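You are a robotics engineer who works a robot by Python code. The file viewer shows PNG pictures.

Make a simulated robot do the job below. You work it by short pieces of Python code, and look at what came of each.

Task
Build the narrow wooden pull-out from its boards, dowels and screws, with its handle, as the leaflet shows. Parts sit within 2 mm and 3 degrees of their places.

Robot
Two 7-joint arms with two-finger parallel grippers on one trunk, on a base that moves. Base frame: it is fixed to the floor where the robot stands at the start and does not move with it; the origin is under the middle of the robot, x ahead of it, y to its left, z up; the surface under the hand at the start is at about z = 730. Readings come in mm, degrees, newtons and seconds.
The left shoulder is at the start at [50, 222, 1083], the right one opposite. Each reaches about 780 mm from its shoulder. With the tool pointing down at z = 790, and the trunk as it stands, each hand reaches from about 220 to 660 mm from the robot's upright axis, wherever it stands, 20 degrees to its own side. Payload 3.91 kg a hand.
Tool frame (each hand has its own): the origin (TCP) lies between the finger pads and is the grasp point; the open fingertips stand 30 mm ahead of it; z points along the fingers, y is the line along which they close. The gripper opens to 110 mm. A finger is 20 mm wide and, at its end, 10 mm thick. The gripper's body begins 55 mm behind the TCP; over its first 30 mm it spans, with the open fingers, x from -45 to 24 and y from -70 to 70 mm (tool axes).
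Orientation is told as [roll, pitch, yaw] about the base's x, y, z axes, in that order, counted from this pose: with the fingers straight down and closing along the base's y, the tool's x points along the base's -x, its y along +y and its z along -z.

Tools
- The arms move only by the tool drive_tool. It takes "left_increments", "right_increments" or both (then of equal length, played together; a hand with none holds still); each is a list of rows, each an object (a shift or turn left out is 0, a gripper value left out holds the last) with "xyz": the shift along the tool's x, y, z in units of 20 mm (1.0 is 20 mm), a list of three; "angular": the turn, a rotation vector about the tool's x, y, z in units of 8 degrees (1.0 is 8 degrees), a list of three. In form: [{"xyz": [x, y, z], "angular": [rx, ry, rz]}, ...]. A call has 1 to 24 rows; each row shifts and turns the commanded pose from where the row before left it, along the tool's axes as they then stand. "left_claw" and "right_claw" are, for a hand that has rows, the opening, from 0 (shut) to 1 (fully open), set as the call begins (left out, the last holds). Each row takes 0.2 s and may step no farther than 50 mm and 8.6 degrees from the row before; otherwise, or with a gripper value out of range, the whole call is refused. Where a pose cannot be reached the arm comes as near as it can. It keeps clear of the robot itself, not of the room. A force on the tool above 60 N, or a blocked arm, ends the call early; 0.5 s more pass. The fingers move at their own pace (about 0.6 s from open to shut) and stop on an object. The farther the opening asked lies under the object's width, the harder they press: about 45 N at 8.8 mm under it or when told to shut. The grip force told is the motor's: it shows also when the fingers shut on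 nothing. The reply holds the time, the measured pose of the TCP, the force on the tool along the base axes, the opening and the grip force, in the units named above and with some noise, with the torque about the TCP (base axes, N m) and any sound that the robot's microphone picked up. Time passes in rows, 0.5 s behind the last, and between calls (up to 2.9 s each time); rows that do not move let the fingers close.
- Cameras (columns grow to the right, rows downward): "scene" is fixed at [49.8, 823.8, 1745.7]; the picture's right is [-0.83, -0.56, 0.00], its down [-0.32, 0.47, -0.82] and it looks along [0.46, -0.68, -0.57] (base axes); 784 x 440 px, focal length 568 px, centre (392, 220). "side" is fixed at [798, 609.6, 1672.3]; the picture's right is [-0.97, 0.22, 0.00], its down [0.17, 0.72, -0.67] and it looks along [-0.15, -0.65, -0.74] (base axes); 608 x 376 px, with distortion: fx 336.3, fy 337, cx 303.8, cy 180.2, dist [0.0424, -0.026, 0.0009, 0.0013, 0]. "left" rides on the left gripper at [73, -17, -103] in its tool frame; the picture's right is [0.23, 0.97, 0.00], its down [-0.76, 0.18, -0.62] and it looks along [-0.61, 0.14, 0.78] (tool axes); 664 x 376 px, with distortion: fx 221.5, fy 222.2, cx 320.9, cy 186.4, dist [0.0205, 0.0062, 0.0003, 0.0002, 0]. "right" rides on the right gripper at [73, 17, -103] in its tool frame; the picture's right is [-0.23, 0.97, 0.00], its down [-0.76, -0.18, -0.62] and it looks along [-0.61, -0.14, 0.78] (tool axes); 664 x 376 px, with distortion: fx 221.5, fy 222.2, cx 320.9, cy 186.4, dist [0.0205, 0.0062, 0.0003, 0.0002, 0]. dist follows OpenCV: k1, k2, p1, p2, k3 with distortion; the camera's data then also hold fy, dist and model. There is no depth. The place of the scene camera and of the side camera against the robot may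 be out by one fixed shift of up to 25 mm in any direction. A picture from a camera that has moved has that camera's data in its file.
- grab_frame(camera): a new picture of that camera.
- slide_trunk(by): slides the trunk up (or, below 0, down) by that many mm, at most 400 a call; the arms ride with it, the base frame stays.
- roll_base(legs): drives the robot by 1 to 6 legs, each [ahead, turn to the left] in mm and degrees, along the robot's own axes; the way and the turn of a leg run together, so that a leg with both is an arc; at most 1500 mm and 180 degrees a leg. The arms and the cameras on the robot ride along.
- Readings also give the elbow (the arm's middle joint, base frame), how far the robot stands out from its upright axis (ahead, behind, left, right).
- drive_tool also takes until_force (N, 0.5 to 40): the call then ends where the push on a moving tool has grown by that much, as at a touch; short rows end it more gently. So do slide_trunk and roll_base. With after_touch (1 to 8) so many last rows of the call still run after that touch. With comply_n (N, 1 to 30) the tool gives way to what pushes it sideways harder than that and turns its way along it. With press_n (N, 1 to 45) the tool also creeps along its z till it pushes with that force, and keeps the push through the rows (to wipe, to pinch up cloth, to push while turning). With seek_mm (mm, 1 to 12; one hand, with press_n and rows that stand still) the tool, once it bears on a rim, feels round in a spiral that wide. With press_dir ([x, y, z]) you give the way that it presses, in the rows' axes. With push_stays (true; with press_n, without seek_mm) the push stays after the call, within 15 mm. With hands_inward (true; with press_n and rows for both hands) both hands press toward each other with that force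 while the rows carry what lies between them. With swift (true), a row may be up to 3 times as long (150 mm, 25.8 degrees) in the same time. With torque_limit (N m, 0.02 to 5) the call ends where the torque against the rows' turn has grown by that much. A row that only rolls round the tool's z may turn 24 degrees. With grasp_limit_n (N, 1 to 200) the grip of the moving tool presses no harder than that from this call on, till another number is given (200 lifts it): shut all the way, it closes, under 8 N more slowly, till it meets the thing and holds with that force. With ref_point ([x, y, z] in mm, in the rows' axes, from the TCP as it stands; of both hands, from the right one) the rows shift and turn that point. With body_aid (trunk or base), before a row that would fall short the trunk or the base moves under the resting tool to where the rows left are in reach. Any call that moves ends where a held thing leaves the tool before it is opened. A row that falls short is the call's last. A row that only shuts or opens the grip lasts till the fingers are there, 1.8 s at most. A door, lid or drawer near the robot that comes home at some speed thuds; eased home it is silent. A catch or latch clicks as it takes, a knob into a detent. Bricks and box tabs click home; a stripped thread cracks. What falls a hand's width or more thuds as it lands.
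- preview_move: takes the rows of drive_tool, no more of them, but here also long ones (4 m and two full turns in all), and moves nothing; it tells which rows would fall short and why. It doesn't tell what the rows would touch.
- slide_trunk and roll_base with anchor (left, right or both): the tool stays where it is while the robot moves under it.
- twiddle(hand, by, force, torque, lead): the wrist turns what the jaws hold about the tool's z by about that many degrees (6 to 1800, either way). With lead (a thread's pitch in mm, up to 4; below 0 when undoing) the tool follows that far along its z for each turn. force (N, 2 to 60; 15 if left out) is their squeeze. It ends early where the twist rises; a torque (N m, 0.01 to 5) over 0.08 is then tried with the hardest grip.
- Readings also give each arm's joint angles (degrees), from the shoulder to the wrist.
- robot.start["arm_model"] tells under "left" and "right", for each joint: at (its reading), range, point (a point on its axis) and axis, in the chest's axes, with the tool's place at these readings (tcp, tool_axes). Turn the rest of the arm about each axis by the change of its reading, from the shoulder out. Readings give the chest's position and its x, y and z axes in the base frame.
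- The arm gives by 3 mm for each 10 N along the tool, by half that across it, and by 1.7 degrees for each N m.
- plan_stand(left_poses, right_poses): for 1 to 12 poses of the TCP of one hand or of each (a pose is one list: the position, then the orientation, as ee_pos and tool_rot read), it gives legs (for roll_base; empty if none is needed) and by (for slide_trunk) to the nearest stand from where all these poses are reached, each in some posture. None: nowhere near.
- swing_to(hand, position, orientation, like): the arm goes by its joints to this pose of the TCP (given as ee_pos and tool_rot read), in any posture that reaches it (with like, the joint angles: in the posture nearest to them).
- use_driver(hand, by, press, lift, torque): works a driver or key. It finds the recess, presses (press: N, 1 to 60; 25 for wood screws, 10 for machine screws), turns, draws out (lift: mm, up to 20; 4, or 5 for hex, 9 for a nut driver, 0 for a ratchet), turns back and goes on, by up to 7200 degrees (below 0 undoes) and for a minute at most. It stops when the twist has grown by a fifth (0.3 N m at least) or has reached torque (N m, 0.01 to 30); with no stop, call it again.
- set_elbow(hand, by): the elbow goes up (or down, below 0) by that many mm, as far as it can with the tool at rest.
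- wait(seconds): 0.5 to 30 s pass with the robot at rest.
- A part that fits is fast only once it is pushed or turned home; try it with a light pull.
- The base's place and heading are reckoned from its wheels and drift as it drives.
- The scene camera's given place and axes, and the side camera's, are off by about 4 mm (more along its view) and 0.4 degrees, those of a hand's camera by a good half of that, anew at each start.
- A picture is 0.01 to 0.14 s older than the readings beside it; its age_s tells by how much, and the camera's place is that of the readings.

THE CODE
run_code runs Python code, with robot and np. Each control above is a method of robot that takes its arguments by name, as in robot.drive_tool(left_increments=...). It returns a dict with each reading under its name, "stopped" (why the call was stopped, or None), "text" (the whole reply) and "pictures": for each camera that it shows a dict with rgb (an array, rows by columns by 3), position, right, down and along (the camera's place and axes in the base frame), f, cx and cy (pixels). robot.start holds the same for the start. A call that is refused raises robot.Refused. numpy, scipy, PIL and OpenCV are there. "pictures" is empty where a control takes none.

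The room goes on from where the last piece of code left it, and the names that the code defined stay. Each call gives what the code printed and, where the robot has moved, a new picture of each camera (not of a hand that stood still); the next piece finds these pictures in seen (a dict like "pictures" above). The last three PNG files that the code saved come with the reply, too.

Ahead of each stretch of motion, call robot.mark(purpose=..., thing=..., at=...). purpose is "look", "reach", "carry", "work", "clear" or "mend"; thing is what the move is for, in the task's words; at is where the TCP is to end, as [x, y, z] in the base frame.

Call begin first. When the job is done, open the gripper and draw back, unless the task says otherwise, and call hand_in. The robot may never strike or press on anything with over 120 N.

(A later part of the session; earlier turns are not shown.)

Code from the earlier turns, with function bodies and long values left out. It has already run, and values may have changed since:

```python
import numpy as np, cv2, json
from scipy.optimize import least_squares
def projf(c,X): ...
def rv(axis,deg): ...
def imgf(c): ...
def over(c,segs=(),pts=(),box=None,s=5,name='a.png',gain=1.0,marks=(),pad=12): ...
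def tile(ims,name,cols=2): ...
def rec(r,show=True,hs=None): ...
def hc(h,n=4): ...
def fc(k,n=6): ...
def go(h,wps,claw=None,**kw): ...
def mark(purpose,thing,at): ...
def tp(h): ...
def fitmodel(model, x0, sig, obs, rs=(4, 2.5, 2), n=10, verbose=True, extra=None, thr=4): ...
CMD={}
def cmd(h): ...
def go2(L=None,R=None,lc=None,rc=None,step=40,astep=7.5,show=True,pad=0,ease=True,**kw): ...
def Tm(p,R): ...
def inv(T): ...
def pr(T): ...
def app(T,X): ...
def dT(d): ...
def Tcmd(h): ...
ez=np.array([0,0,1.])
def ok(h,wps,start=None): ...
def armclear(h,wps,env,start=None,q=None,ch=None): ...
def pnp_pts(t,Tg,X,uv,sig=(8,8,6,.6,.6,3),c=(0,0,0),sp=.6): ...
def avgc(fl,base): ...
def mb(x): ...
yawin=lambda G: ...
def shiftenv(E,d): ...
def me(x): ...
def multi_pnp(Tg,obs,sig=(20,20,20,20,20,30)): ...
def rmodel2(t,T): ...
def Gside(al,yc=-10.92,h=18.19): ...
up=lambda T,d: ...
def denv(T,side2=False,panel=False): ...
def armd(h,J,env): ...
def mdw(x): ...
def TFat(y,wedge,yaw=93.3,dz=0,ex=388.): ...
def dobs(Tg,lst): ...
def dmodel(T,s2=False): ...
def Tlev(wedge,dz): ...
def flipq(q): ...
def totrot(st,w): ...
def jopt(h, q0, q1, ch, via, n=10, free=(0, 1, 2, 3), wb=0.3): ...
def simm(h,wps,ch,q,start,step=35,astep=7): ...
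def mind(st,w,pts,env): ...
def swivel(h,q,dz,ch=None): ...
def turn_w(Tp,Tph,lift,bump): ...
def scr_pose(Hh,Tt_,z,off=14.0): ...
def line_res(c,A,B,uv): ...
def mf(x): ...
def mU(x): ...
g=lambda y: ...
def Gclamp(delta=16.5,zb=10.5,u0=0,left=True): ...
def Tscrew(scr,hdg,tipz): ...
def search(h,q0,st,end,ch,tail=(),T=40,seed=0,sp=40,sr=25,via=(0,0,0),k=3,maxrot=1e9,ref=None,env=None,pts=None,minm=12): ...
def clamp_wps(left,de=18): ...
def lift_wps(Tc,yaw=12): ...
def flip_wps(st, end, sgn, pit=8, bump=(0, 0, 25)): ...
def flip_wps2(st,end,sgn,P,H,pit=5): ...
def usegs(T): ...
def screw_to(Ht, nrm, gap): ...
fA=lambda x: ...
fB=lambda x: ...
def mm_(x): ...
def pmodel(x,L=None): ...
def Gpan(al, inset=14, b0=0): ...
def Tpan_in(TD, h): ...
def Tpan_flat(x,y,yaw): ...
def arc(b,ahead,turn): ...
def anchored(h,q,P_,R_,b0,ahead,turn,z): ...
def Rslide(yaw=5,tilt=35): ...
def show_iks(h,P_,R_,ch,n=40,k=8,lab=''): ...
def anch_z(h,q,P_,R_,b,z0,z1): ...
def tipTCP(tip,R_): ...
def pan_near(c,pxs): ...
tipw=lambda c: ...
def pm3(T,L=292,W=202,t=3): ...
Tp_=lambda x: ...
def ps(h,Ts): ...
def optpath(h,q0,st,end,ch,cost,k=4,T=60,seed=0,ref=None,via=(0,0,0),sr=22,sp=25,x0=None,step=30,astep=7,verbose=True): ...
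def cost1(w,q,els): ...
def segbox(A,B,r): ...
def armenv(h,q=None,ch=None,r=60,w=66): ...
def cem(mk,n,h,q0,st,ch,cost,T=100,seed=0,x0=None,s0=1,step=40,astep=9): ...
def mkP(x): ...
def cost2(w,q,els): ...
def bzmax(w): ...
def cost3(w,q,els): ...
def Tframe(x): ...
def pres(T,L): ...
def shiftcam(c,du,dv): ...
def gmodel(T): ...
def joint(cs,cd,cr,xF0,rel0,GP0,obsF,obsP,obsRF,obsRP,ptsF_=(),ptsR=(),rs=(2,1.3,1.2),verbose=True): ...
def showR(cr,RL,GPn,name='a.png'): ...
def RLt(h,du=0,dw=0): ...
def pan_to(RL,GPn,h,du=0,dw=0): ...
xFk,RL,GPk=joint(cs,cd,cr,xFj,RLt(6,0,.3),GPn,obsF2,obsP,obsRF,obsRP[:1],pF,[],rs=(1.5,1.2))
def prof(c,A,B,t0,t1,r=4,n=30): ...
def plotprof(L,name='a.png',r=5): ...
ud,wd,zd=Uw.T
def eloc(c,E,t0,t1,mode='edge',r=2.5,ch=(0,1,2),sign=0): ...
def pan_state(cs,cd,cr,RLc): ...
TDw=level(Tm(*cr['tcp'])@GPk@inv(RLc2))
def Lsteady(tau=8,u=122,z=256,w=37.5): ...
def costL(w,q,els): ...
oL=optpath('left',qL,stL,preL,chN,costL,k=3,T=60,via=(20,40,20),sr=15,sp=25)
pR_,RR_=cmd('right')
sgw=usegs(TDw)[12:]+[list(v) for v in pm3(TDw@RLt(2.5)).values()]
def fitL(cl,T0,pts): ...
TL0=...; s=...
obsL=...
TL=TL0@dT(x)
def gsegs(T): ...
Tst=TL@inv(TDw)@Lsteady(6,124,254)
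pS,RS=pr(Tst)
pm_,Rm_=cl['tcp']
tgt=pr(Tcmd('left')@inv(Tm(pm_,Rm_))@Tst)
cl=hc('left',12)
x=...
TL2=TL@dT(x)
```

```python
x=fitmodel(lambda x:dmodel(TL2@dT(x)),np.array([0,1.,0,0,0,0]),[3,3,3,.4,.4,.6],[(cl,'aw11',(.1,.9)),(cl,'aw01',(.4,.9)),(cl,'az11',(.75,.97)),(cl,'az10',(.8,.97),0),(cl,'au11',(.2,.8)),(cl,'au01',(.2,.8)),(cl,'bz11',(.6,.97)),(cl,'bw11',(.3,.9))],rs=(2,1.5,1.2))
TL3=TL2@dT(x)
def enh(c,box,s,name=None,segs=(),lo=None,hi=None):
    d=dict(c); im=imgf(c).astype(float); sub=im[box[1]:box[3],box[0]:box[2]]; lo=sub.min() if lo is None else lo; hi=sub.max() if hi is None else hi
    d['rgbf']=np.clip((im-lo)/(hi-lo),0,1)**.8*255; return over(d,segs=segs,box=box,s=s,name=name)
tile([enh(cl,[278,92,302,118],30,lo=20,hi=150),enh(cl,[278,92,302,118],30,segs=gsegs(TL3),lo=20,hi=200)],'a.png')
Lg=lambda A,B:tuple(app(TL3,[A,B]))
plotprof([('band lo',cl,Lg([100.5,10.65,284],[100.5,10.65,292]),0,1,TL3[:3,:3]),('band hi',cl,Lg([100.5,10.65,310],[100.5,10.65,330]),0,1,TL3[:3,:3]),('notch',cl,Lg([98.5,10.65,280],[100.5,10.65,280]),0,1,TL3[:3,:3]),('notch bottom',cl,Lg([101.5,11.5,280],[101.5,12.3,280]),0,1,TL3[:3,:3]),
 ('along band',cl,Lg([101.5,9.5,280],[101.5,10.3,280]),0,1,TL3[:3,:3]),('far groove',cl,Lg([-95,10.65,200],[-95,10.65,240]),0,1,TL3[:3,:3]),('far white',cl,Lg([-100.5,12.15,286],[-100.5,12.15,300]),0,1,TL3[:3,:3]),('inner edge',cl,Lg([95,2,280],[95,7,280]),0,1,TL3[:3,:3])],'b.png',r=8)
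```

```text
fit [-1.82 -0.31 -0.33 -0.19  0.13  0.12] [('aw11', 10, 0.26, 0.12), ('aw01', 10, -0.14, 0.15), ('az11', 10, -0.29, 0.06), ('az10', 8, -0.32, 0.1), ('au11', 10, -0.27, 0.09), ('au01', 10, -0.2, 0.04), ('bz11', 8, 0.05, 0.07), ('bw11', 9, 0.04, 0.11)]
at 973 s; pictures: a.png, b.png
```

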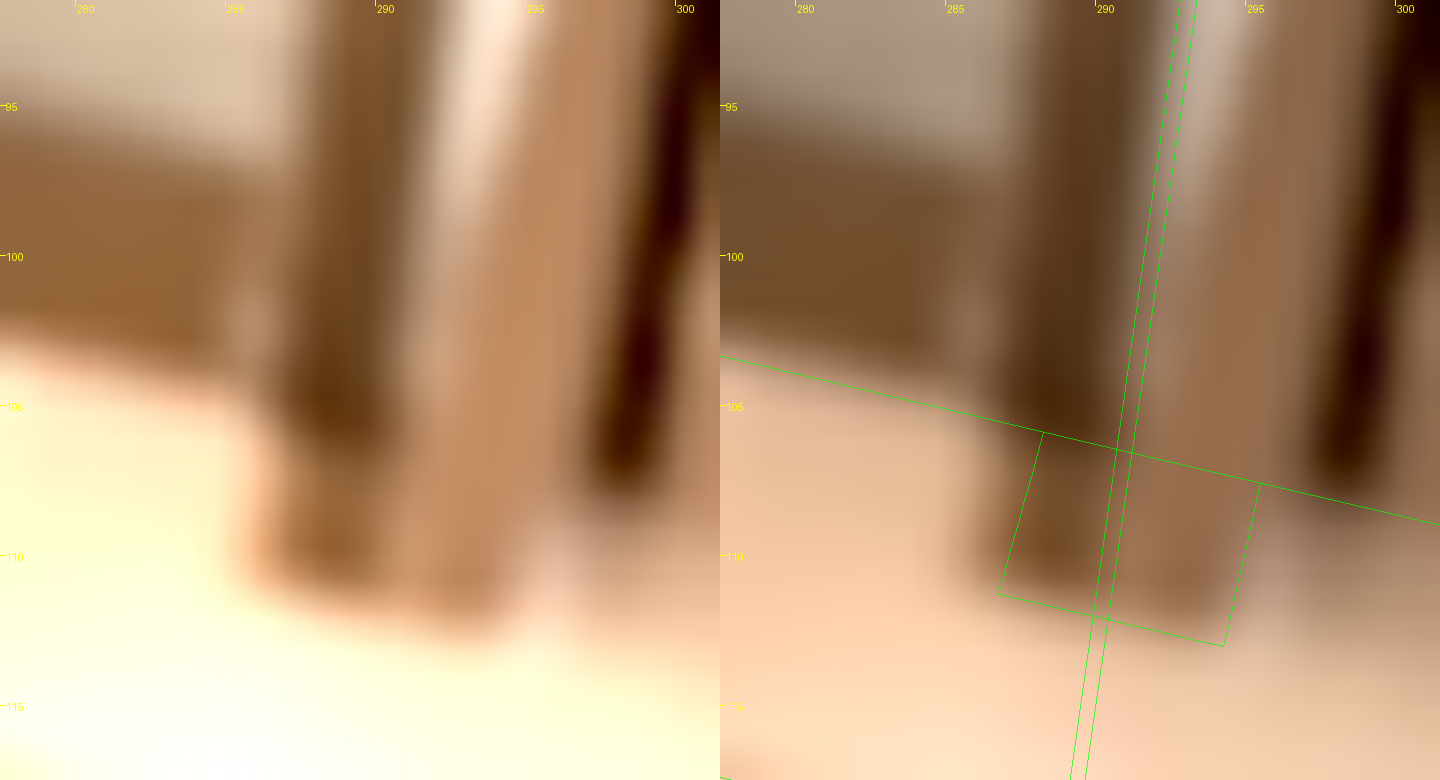

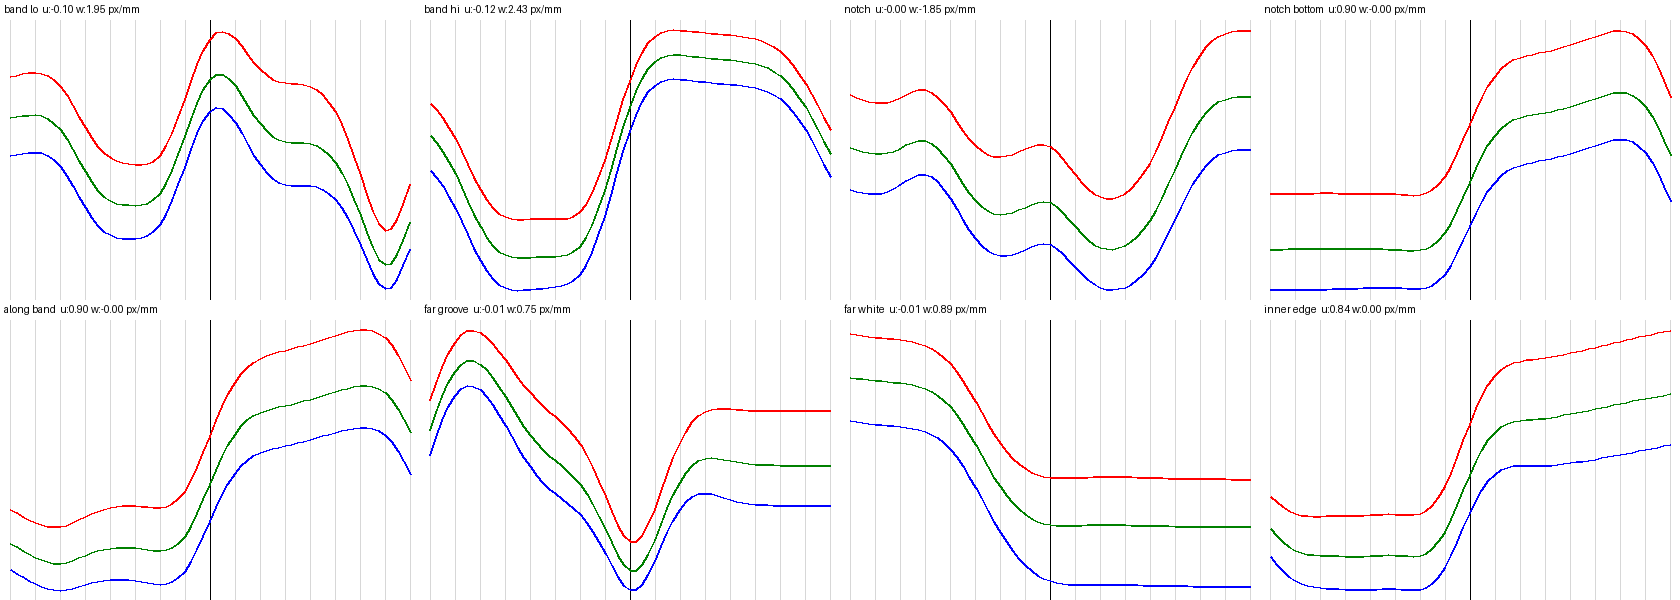

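```python
def adj_pan(dwl,dwr,du=0,dz=0):
    p,R=cmd('right'); a=np.degrees((dwl-dwr)/201); c=p+R@app(GPk,[292,0,0]); Rz_=rv(zd,a)
    return (c+Rz_@(p-c)+wd*(dwl+dwr)/2+ud*du+zd*dz,Rz_@R)
mark('work','bottom panel',cmd('right')[0]-zd*288)
r=go('right',[adj_pan(1.4,3.1,-.1,-.8)],step=3,astep=1)
cl=hc('left',12)
def lmeas(cl):
    Lg=lambda A,B:tuple(app(TL3,[A,B]))
    plotprof([('band lo',cl,Lg([100.5,10.65,284],[100.5,10.65,292]),0,1,TL3[:3,:3]),('band hi',cl,Lg([100.5,10.65,310],[100.5,10.65,330]),0,1,TL3[:3,:3]),('notch',cl,Lg([99.5,10.65,280],[101,10.65,280]),0,1,TL3[:3,:3]),('w0 edge',cl,Lg([97,0,280],[108,0,280]),0,1,TL3[:3,:3]),
     ('along band',cl,Lg([101.5,10.1,280],[101.5,11.1,280]),0,1,TL3[:3,:3]),('far groove',cl,Lg([-95,10.65,200],[-95,10.65,240]),0,1,TL3[:3,:3]),('far white',cl,Lg([-100.5,12.15,286],[-100.5,12.15,300]),0,1,TL3[:3,:3]),('inner edge',cl,Lg([95,2,280],[95,7,280]),0,1,TL3[:3,:3])],'b.png',r=8)
    tile([enh(cl,[275,90,305,120],22,lo=20,hi=200),enh(cl,[297,18,327,48],22,lo=20,hi=220)],'a.png')
lmeas(cl)
```

```text
t=973.9 stopped=None
  R p=[ 435.7    9.3 1302.3] rpy=[  0.2   7.  -85.7] F=[-0.6, -0.1, -1.1] T=[0.0, 0.01, -0.04] w=2.5 g=45.1 q=[127, 14, -89, 83, -52, 96, -24] el=[321, -271, 1416]
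  | stops so far: 2, the hardest at 65 N
  err right [-1.24 -1.27  0.78] 0.18
at 974 s; pictures: scene, side, b.png, a.png
```

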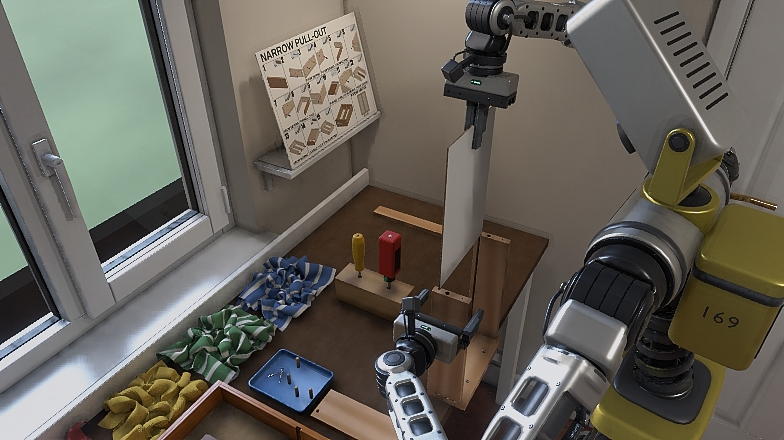

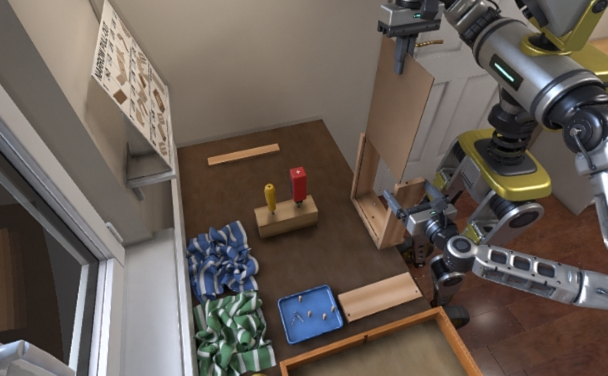

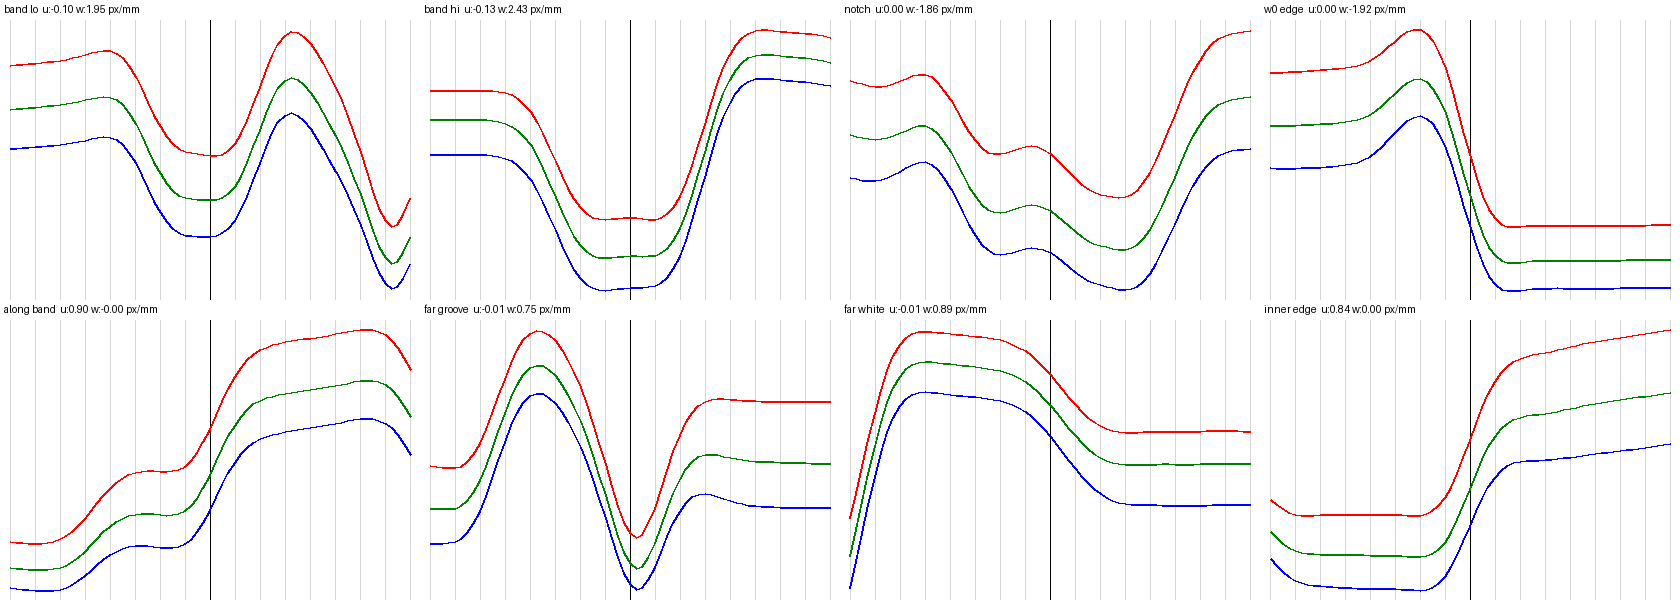

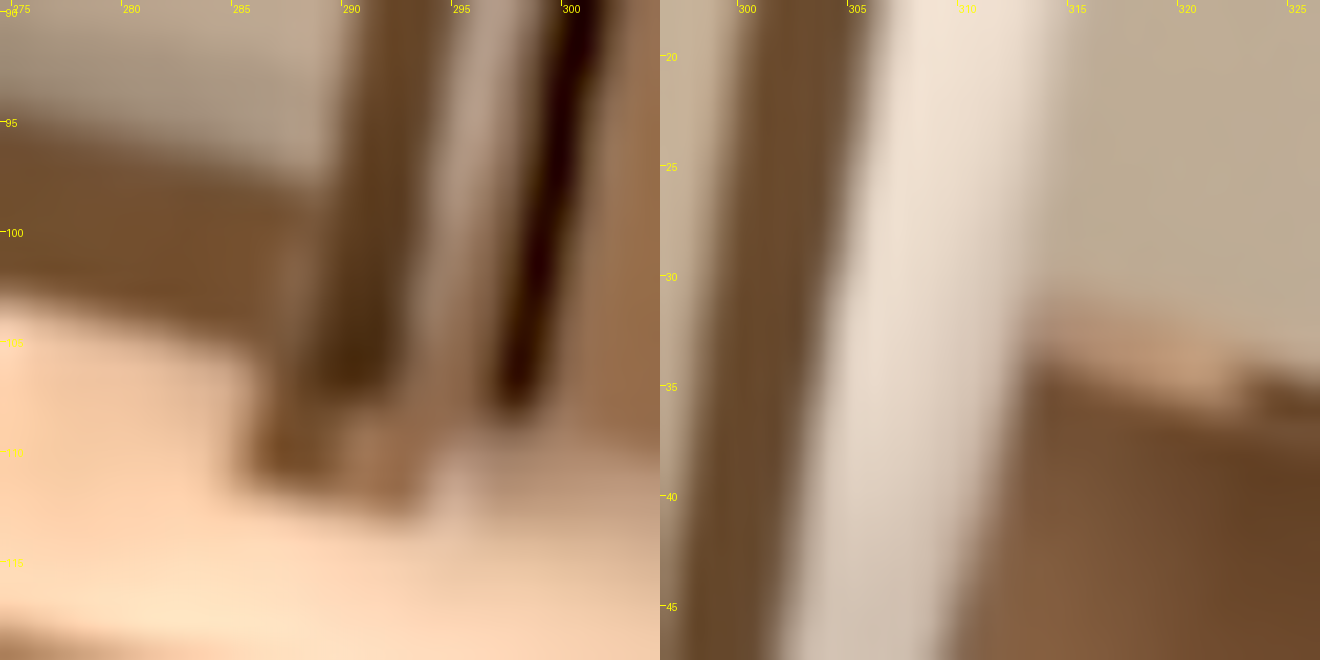

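```python
p,R=cmd('right')
r=go('right',[(p+ud*.5-zd*.7,R),(p+ud*.5-zd*22,R)],step=2.2,until_force=3,ease=False)
cl=hc('left',8); lmeas(cl)
```

```text
t=975.1 stopped=stopped in row 4 (right hand): the force on the tool changed by as much as was asked; the commanded pose now lies on the row's line, as far along as the tool got
  R p=[ 434.3    9.5 1300.9] rpy=[  0.3   6.8 -85.8] F=[0.0, 0.2, 0.1] T=[-0.05, -0.01, -0.03] w=2.5 g=45.5 q=[127, 14, -89, 84, -52, 96, -24] el=[322, -270, 1415]
  | stops so far: 2, the hardest at 65 N | stopped in row 4 (right hand): the force on the tool changed by as much as was asked; the commanded pose now lies on the row's line, as far along as the tool got
  err right [  0.14  -1.15 -19.8 ] 0.16
at 975 s; pictures: scene, side, b.png, a.png
```

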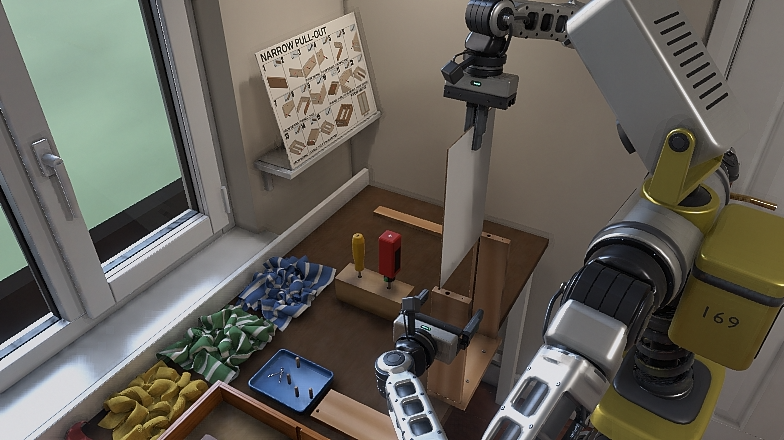

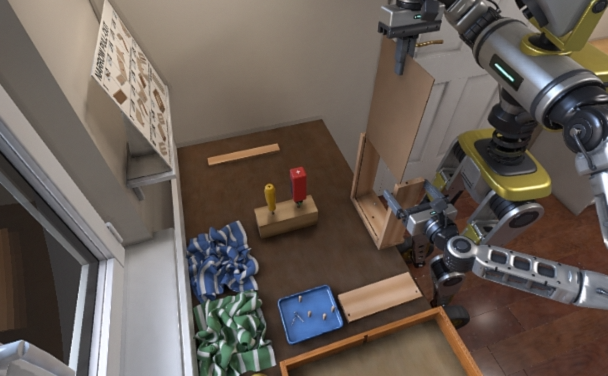

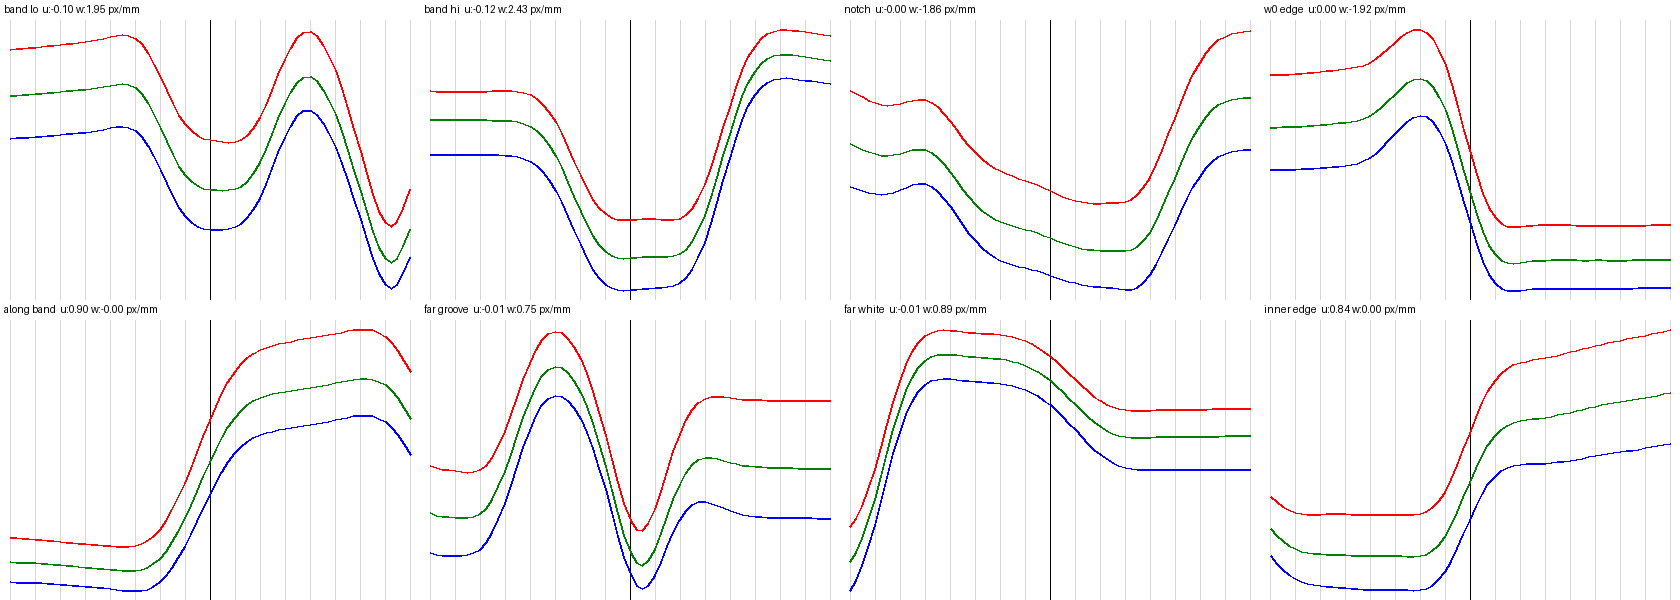

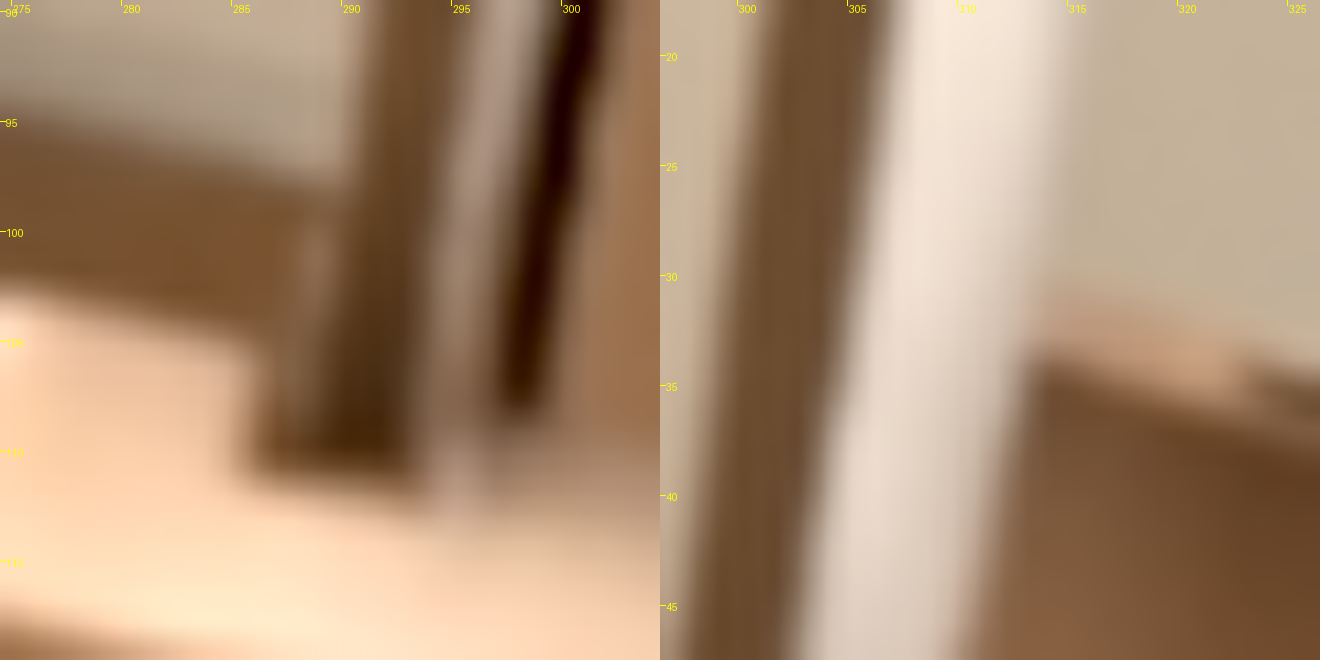

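```python
p,R=cmd('right'); cR=p+R@app(GPk,[292,101,0]); print(cR,p+R@app(GPk,[292,-101,0]))
Rt=rv(wd,0.6); 
if (Rt@(R@GPk[:3,:3]@np.array([0,-202,0])))[2]>(R@GPk[:3,:3]@np.array([0,-202,0]))[2]: Rt=rv(wd,-0.6)
p1=cR+Rt@(p-cR)+zd*.5-wd*.35; R1=Rt@R
w=[(p+zd*.5-wd*.35,R),(p1,R1),(p1+ud*2.0,R1),(p1+ud*2.0-zd*9,R1)]
r=go('right',w,step=1.0,astep=.3,until_force=4,ease=False)
cl=hc('left',8); lmeas(cl)
```

```text
[ 441.96  -82.54 1022.65] [ 426.93  118.89 1021.48]
t=978.0 stopped=stopped in row 12 (right hand): the force on the tool changed by as much as was asked; the commanded pose now lies on the row's line, as far along as the tool got
  R p=[ 435.2   14.4 1298.9] rpy=[  0.    6.2 -85.8] F=[0.4, -0.4, 0.4] T=[-0.14, -0.07, -0.01] w=2.5 g=44.9 q=[127, 13, -90, 82, -52, 97, -24] el=[324, -267, 1413]
  | stops so far: 2, the hardest at 65 N | stopped in row 12 (right hand): the force on the tool changed by as much as was asked; the commanded pose now lies on the row's line, as far along as the tool got
  err right [-1.04 -0.01 -7.46] 0.26
at 978 s; pictures: scene, right, side, b.png, a.png
```

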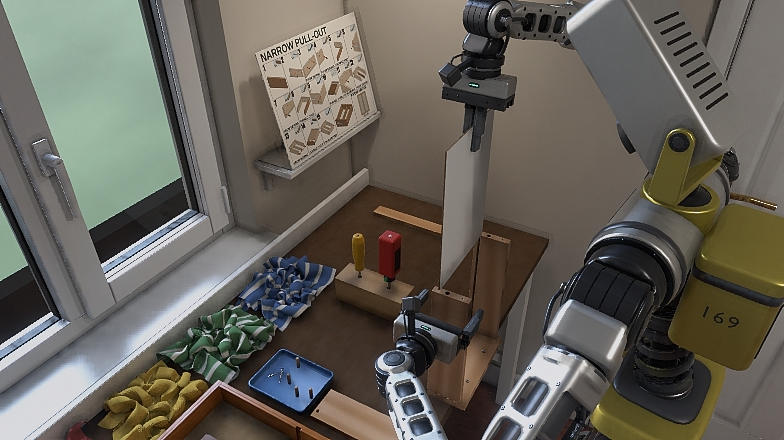

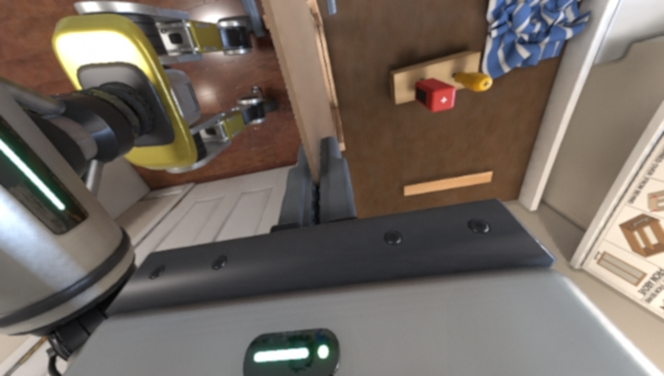

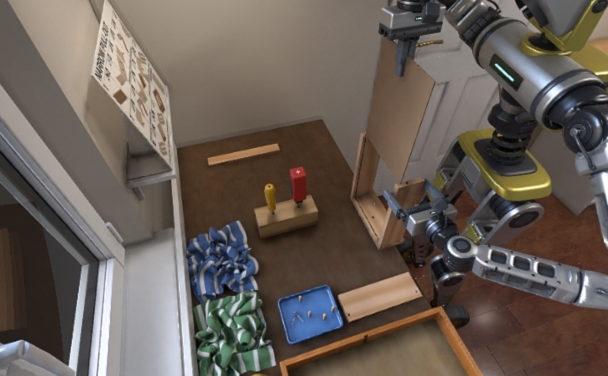

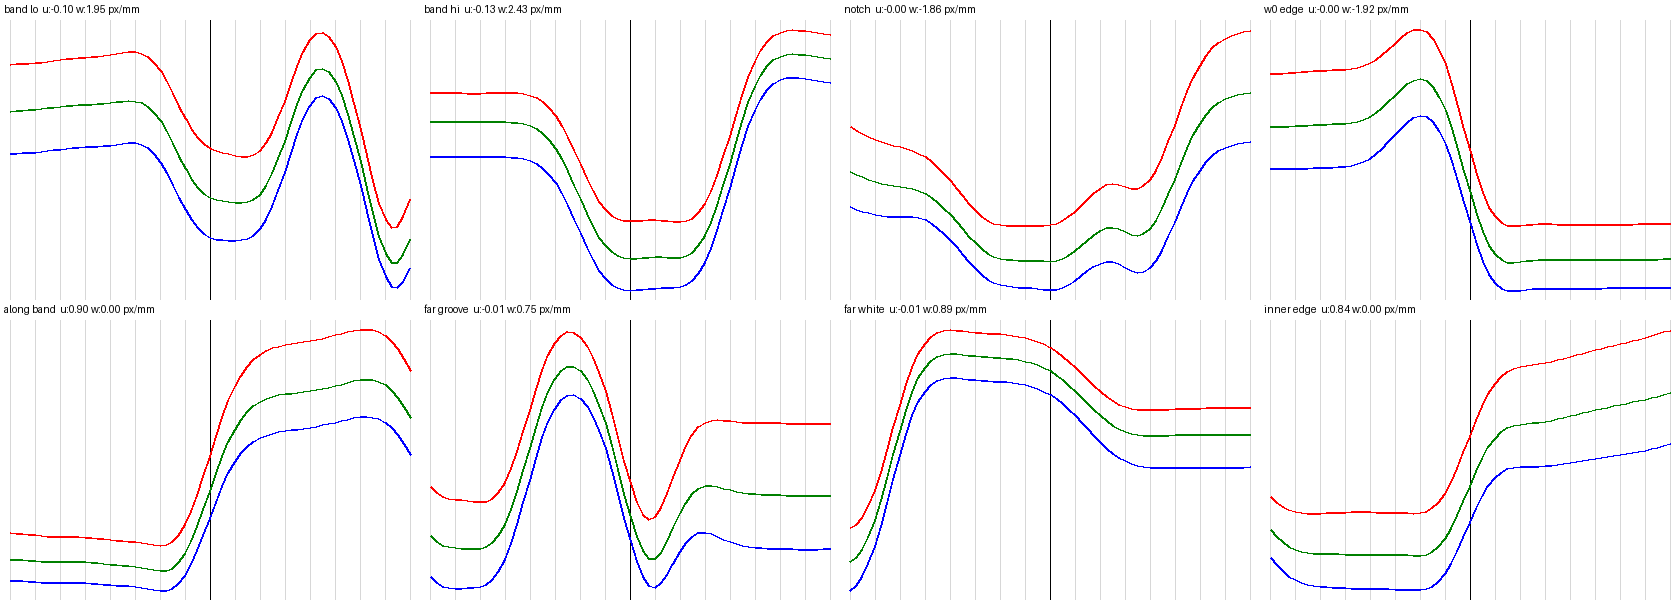

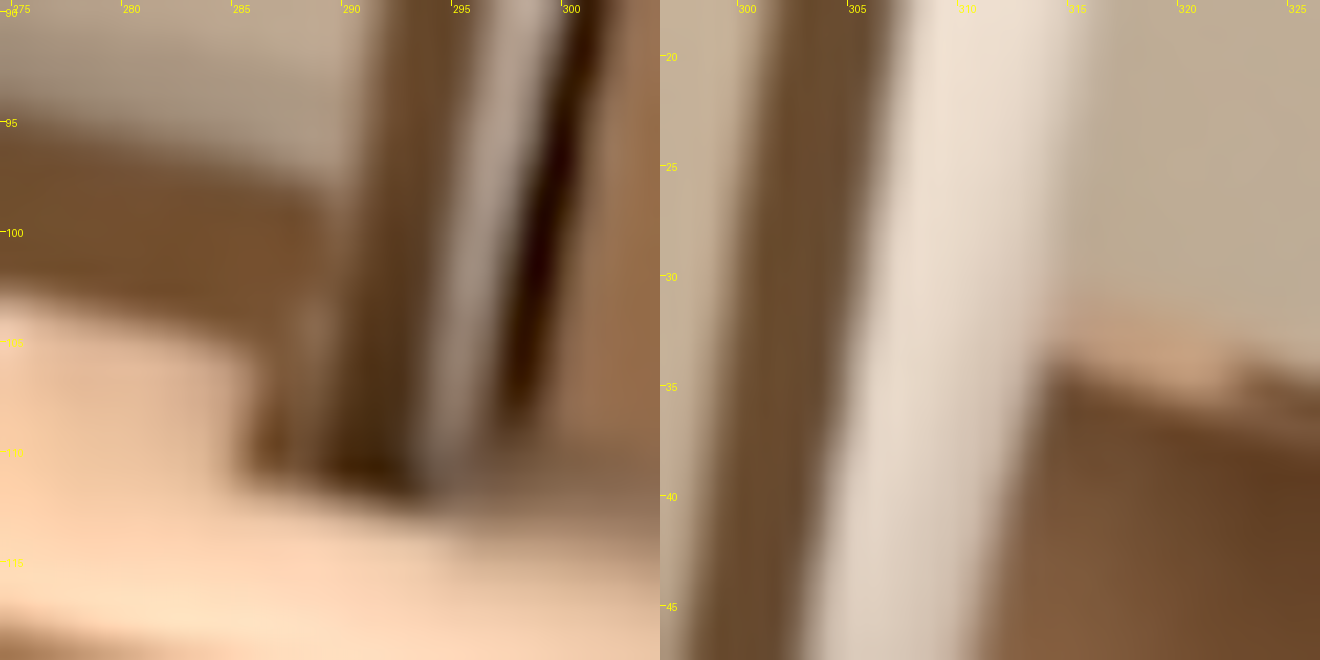

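```python
p,R=cmd('right'); a1=adj_pan(0,0,0,.9); a2=adj_pan(-.5,-1.7,0,.9)
r=go('right',[a1,a2,(a2[0]-zd*10,a2[1])],step=1.0,astep=.3,until_force=4,ease=False)
cl=hc('left',8); lmeas(cl)
```

```text
t=980.9 stopped=None
  R p=[ 436.8   14.4 1290.7] rpy=[ -0.1   6.2 -85.3] F=[0.6, -0.6, -1.5] T=[-0.09, -0.02, 0.0] w=2.5 g=44.7 q=[126, 13, -90, 84, -53, 96, -24] el=[327, -264, 1411]
  | stops so far: 2, the hardest at 65 N
  err right [-0.42  0.09 -0.95] 0.17
at 981 s; pictures: scene, right, side, b.png, a.png
```

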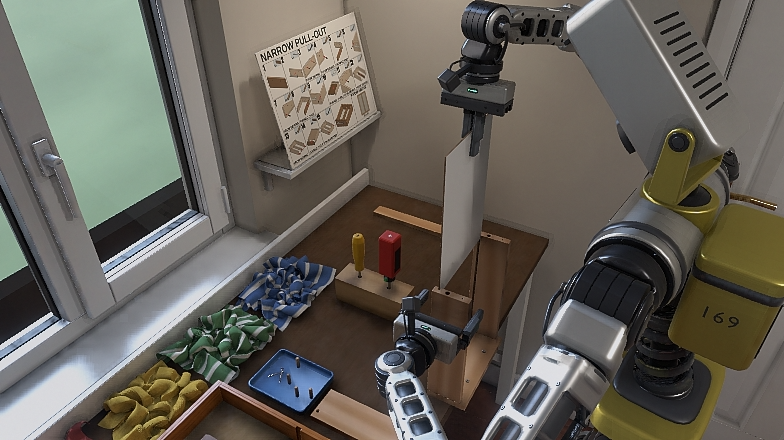

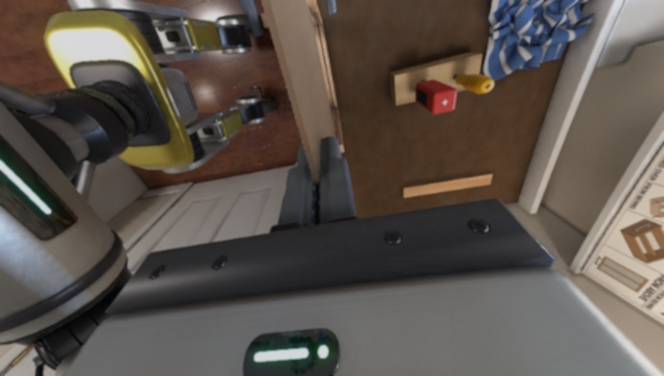

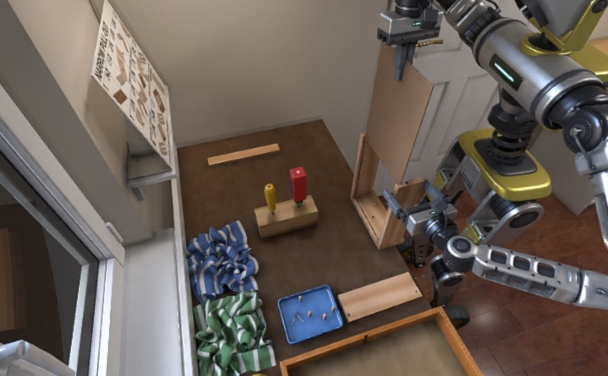

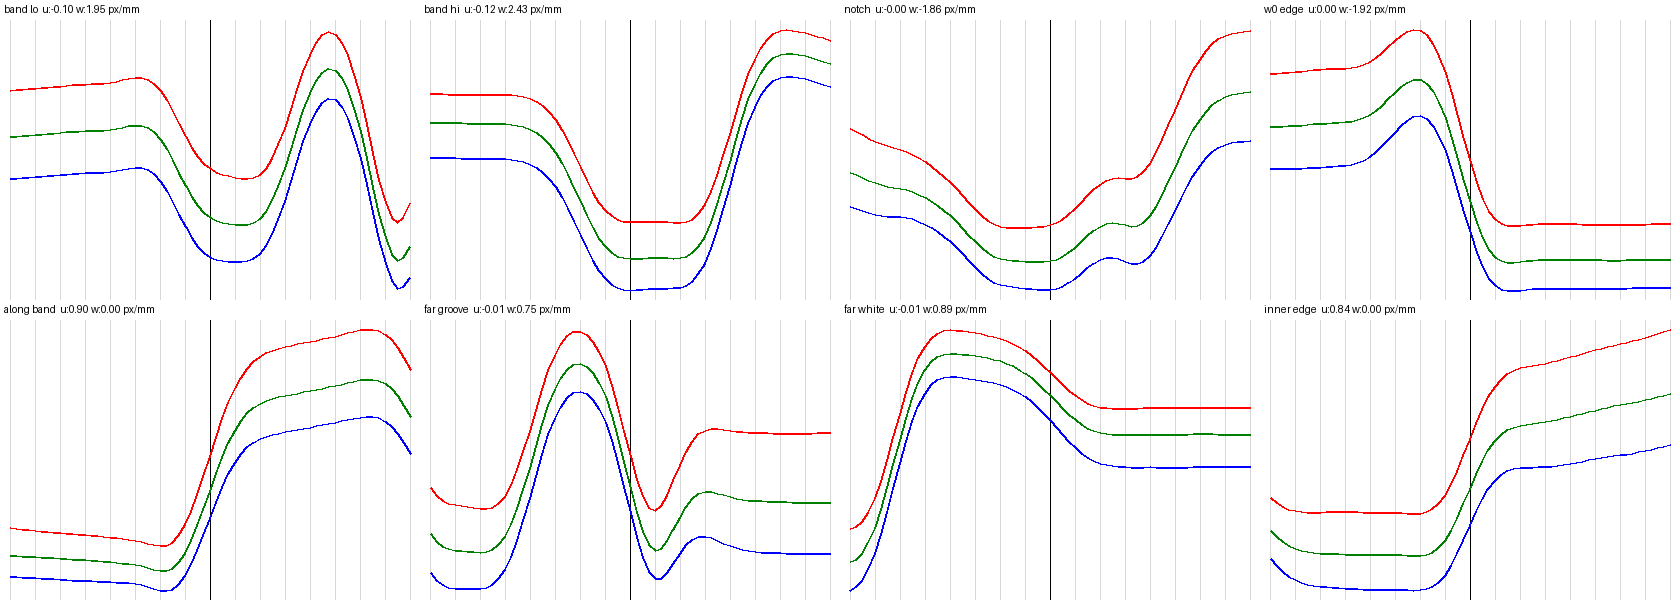

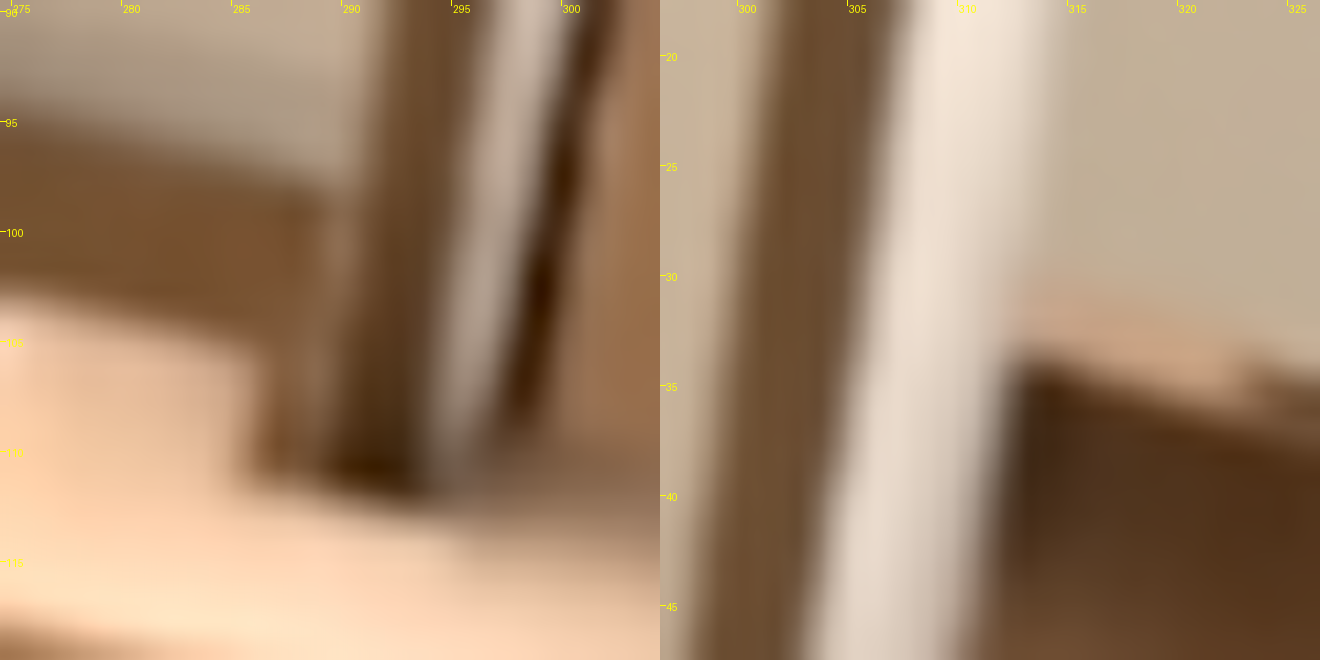

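```python
p,R=cmd('right'); cR=p+R@app(GPk,[292,101,0]); Rb=Rt.T
p1=cR+Rb@(p-cR)-ud*1.5-wd*.3-zd*12; R1=Rb@R
zv=np.array([0,0,1.])
w=[(p1,R1),(p1-zv*(286-9-12-15+1),R1)]
print(w[-1][0]); assert ok('right',w+[(w[-1][0]-zv*20,R1)],cmd('right')); armclear('right',w,denv(TDw,True))
r=go('right',w,step=5,astep=.3,until_force=5,ease=False)
cl=hc('left',4); cs=fc('scene'); cd=fc('side')
```

```text
[ 436.99   10.06 1027.77]
  arm axis {} [ 104.   15. -109.  104.  -78.   66.  -15.] [ 373. -281. 1301.]
t=993.1 stopped=None
  R p=[ 437.4    9.4 1026.2] rpy=[  0.1   6.8 -85.3] F=[-0.5, -0.2, -1.6] T=[-0.01, 0.09, 0.02] w=2.5 g=44.9 q=[103, 15, -109, 104, -79, 66, -14] el=[374, -281, 1300]
  | stops so far: 2, the hardest at 65 N
  err right [-0.43  0.67  1.58] 0.2
at 993 s; pictures: scene, right, side
```

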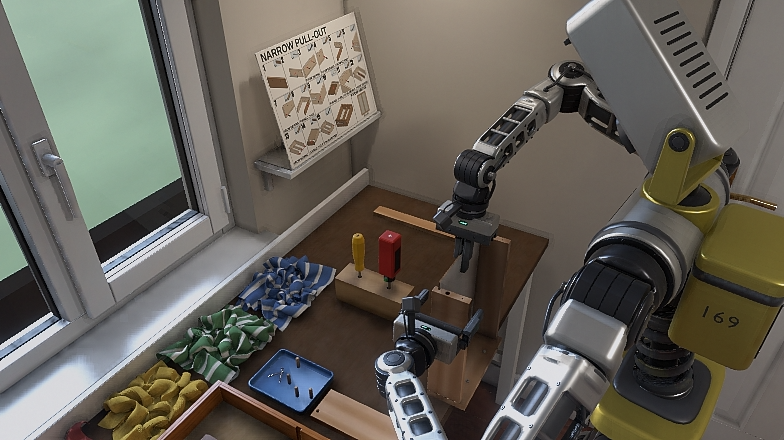

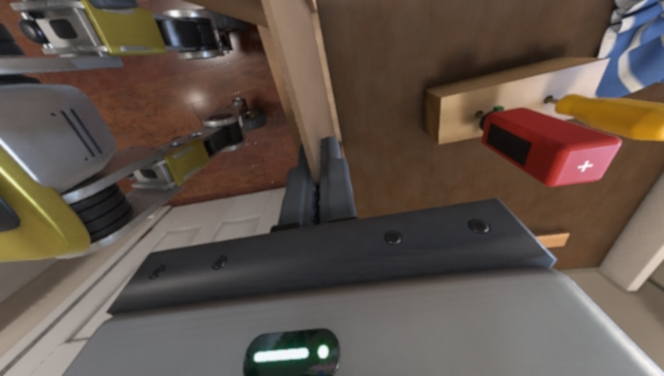

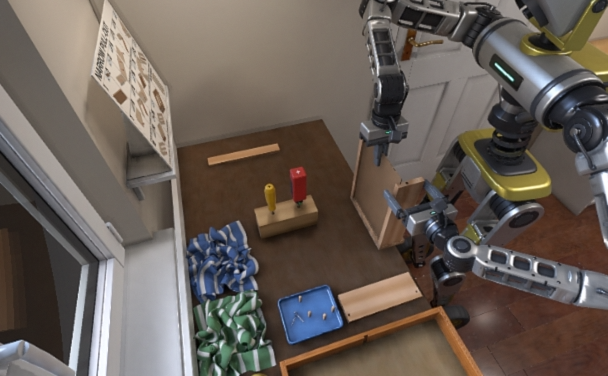

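```python
p,R=cmd('right')
r=go('right',[(p-zv*18,R)],step=2,until_force=7,ease=False)
cl=hc('left',8)
Tq=TL3
over(cl,segs=[app(Tq,[[101,9.2,z],[101,12.1,z]]) for z in (286,292)]+gsegs(Tq),box=[260,70,330,130],s=14,name='a.png')
```

```text
t=995.6 stopped=stopped in row 9 (right hand): the force on the tool changed by as much as was asked; the commanded pose now lies on the row's line, as far along as the tool got
  R p=[ 436.3    9.3 1014.3] rpy=[  0.    6.9 -85.3] F=[1.0, -1.0, 0.3] T=[0.06, 0.02, -0.01] w=2.5 g=45.1 q=[102, 15, -110, 104, -80, 65, -14] el=[379, -281, 1293]
  | stops so far: 2, the hardest at 65 N | stopped in row 9 (right hand): the force on the tool changed by as much as was asked; the commanded pose now lies on the row's line, as far along as the tool got
  err right [ 0.68  0.71 -4.49] 0.19
at 996 s; pictures: scene, right, side, a.png
```

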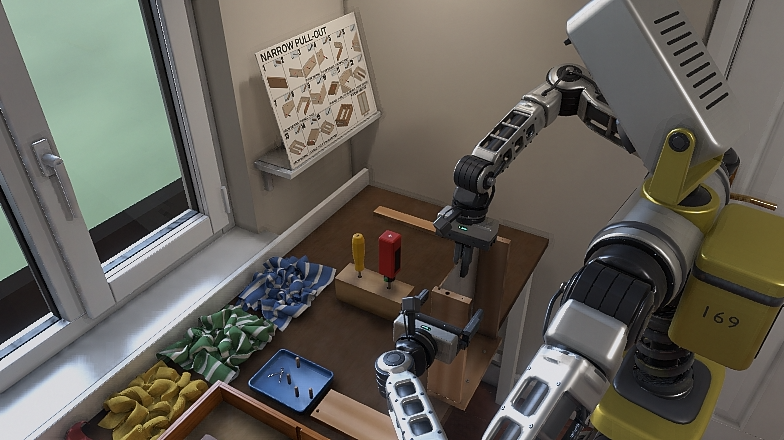

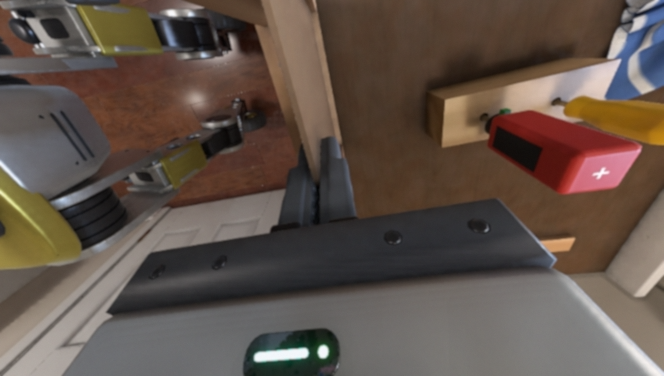

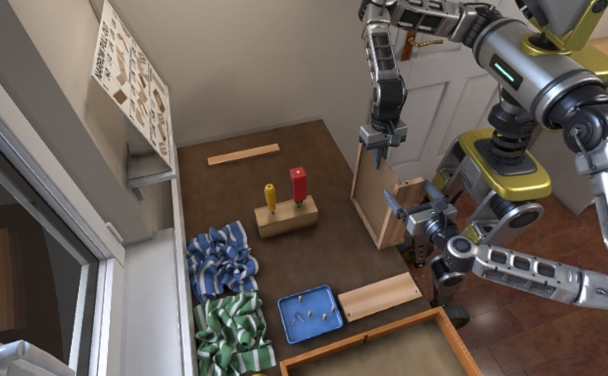

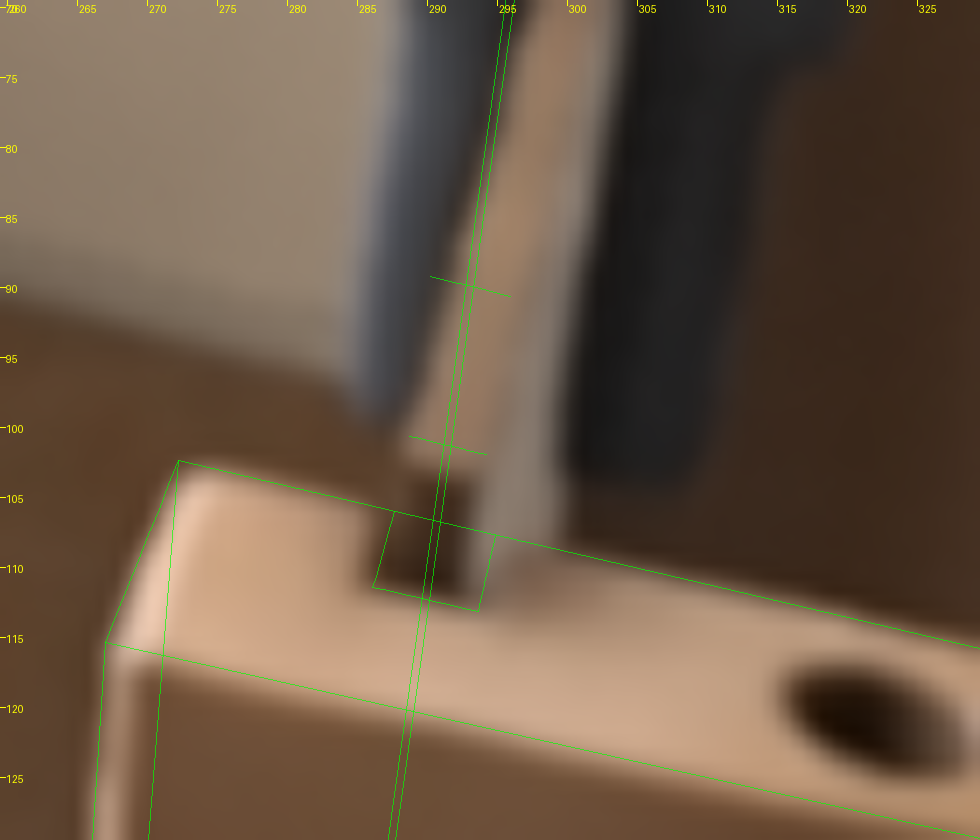

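```python
p,R=tp('right'); z0=p[2]
r=rec(robot.drive_tool(right_increments=[{'xyz':[0,0,0]}]*4,press_n=16,press_dir=(R.T@-zv).tolist()),True,['right']); CMD.clear()
cl=hc('left',8); over(cl,segs=[app(TL3,[[101,9.2,z],[101,12.1,z]]) for z in (285,)]+gsegs(TL3),box=[270,85,320,125],s=16,name='a.png')
cs=fc('scene'); cd=fc('side')
def vmodel(x):
    T=Tm(np.array([x[0],x[1],729.]),rv(ez,x[2])); L,W=x[3],x[4]; P=lambda a,b,z:app(T,[a,b,z])
    return {'tl':(P(0,W/2,15),P(L,W/2,15)),'tr':(P(0,-W/2,15),P(L,-W/2,15)),'tn':(P(0,W/2,15),P(0,-W/2,15)),'tf':(P(L,W/2,15),P(L,-W/2,15))}
xv=fitmodel(vmodel,[650,-402,4.5,280,40],[10,10,3,.1,.1],[(cd,'tl',(.05,.95)),(cd,'tr',(.05,.95)),(cd,'tn',(.2,.8)),(cd,'tf',(.2,.8)),(cs,'tl',(.3,.95)),(cs,'tr',(.3,.95)),(cs,'tf',(.2,.8))],rs=(3,2,1.5))
E_=vmodel(xv); tile([over(cd,segs=[list(v) for v in E_.values()],box=[195,130,295,180],s=8,name=None),over(cs,segs=[list(v) for v in E_.values()],box=[365,195,465,245],s=8,name=None)],'b.png')
```

```text
t=996.5 stopped=None
  R p=[ 436.5    9.3 1014.2] rpy=[  0.    6.9 -85.3] F=[-1.1, -2.5, 15.9] T=[-0.05, 0.19, 0.03] w=2.5 g=44.9 q=[102, 15, -110, 103, -80, 65, -14] el=[374, -279, 1292]
  | stops so far: 2, the hardest at 65 N
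fit [ 655.95 -394.67    4.47  280.01   40.01] [('tl', 10, -0.1, 0.09), ('tr', 10, 0.13, 0.07), ('tn', 10, 0.08, 0.03), ('tf', 10, 0.05, 0.07), ('tl', 10, -0.05, 0.05), ('tr', 10, 0.03, 0.08), ('tf', 10, -0.13, 0.04)]
at 997 s; pictures: scene, side, a.png, b.png
```

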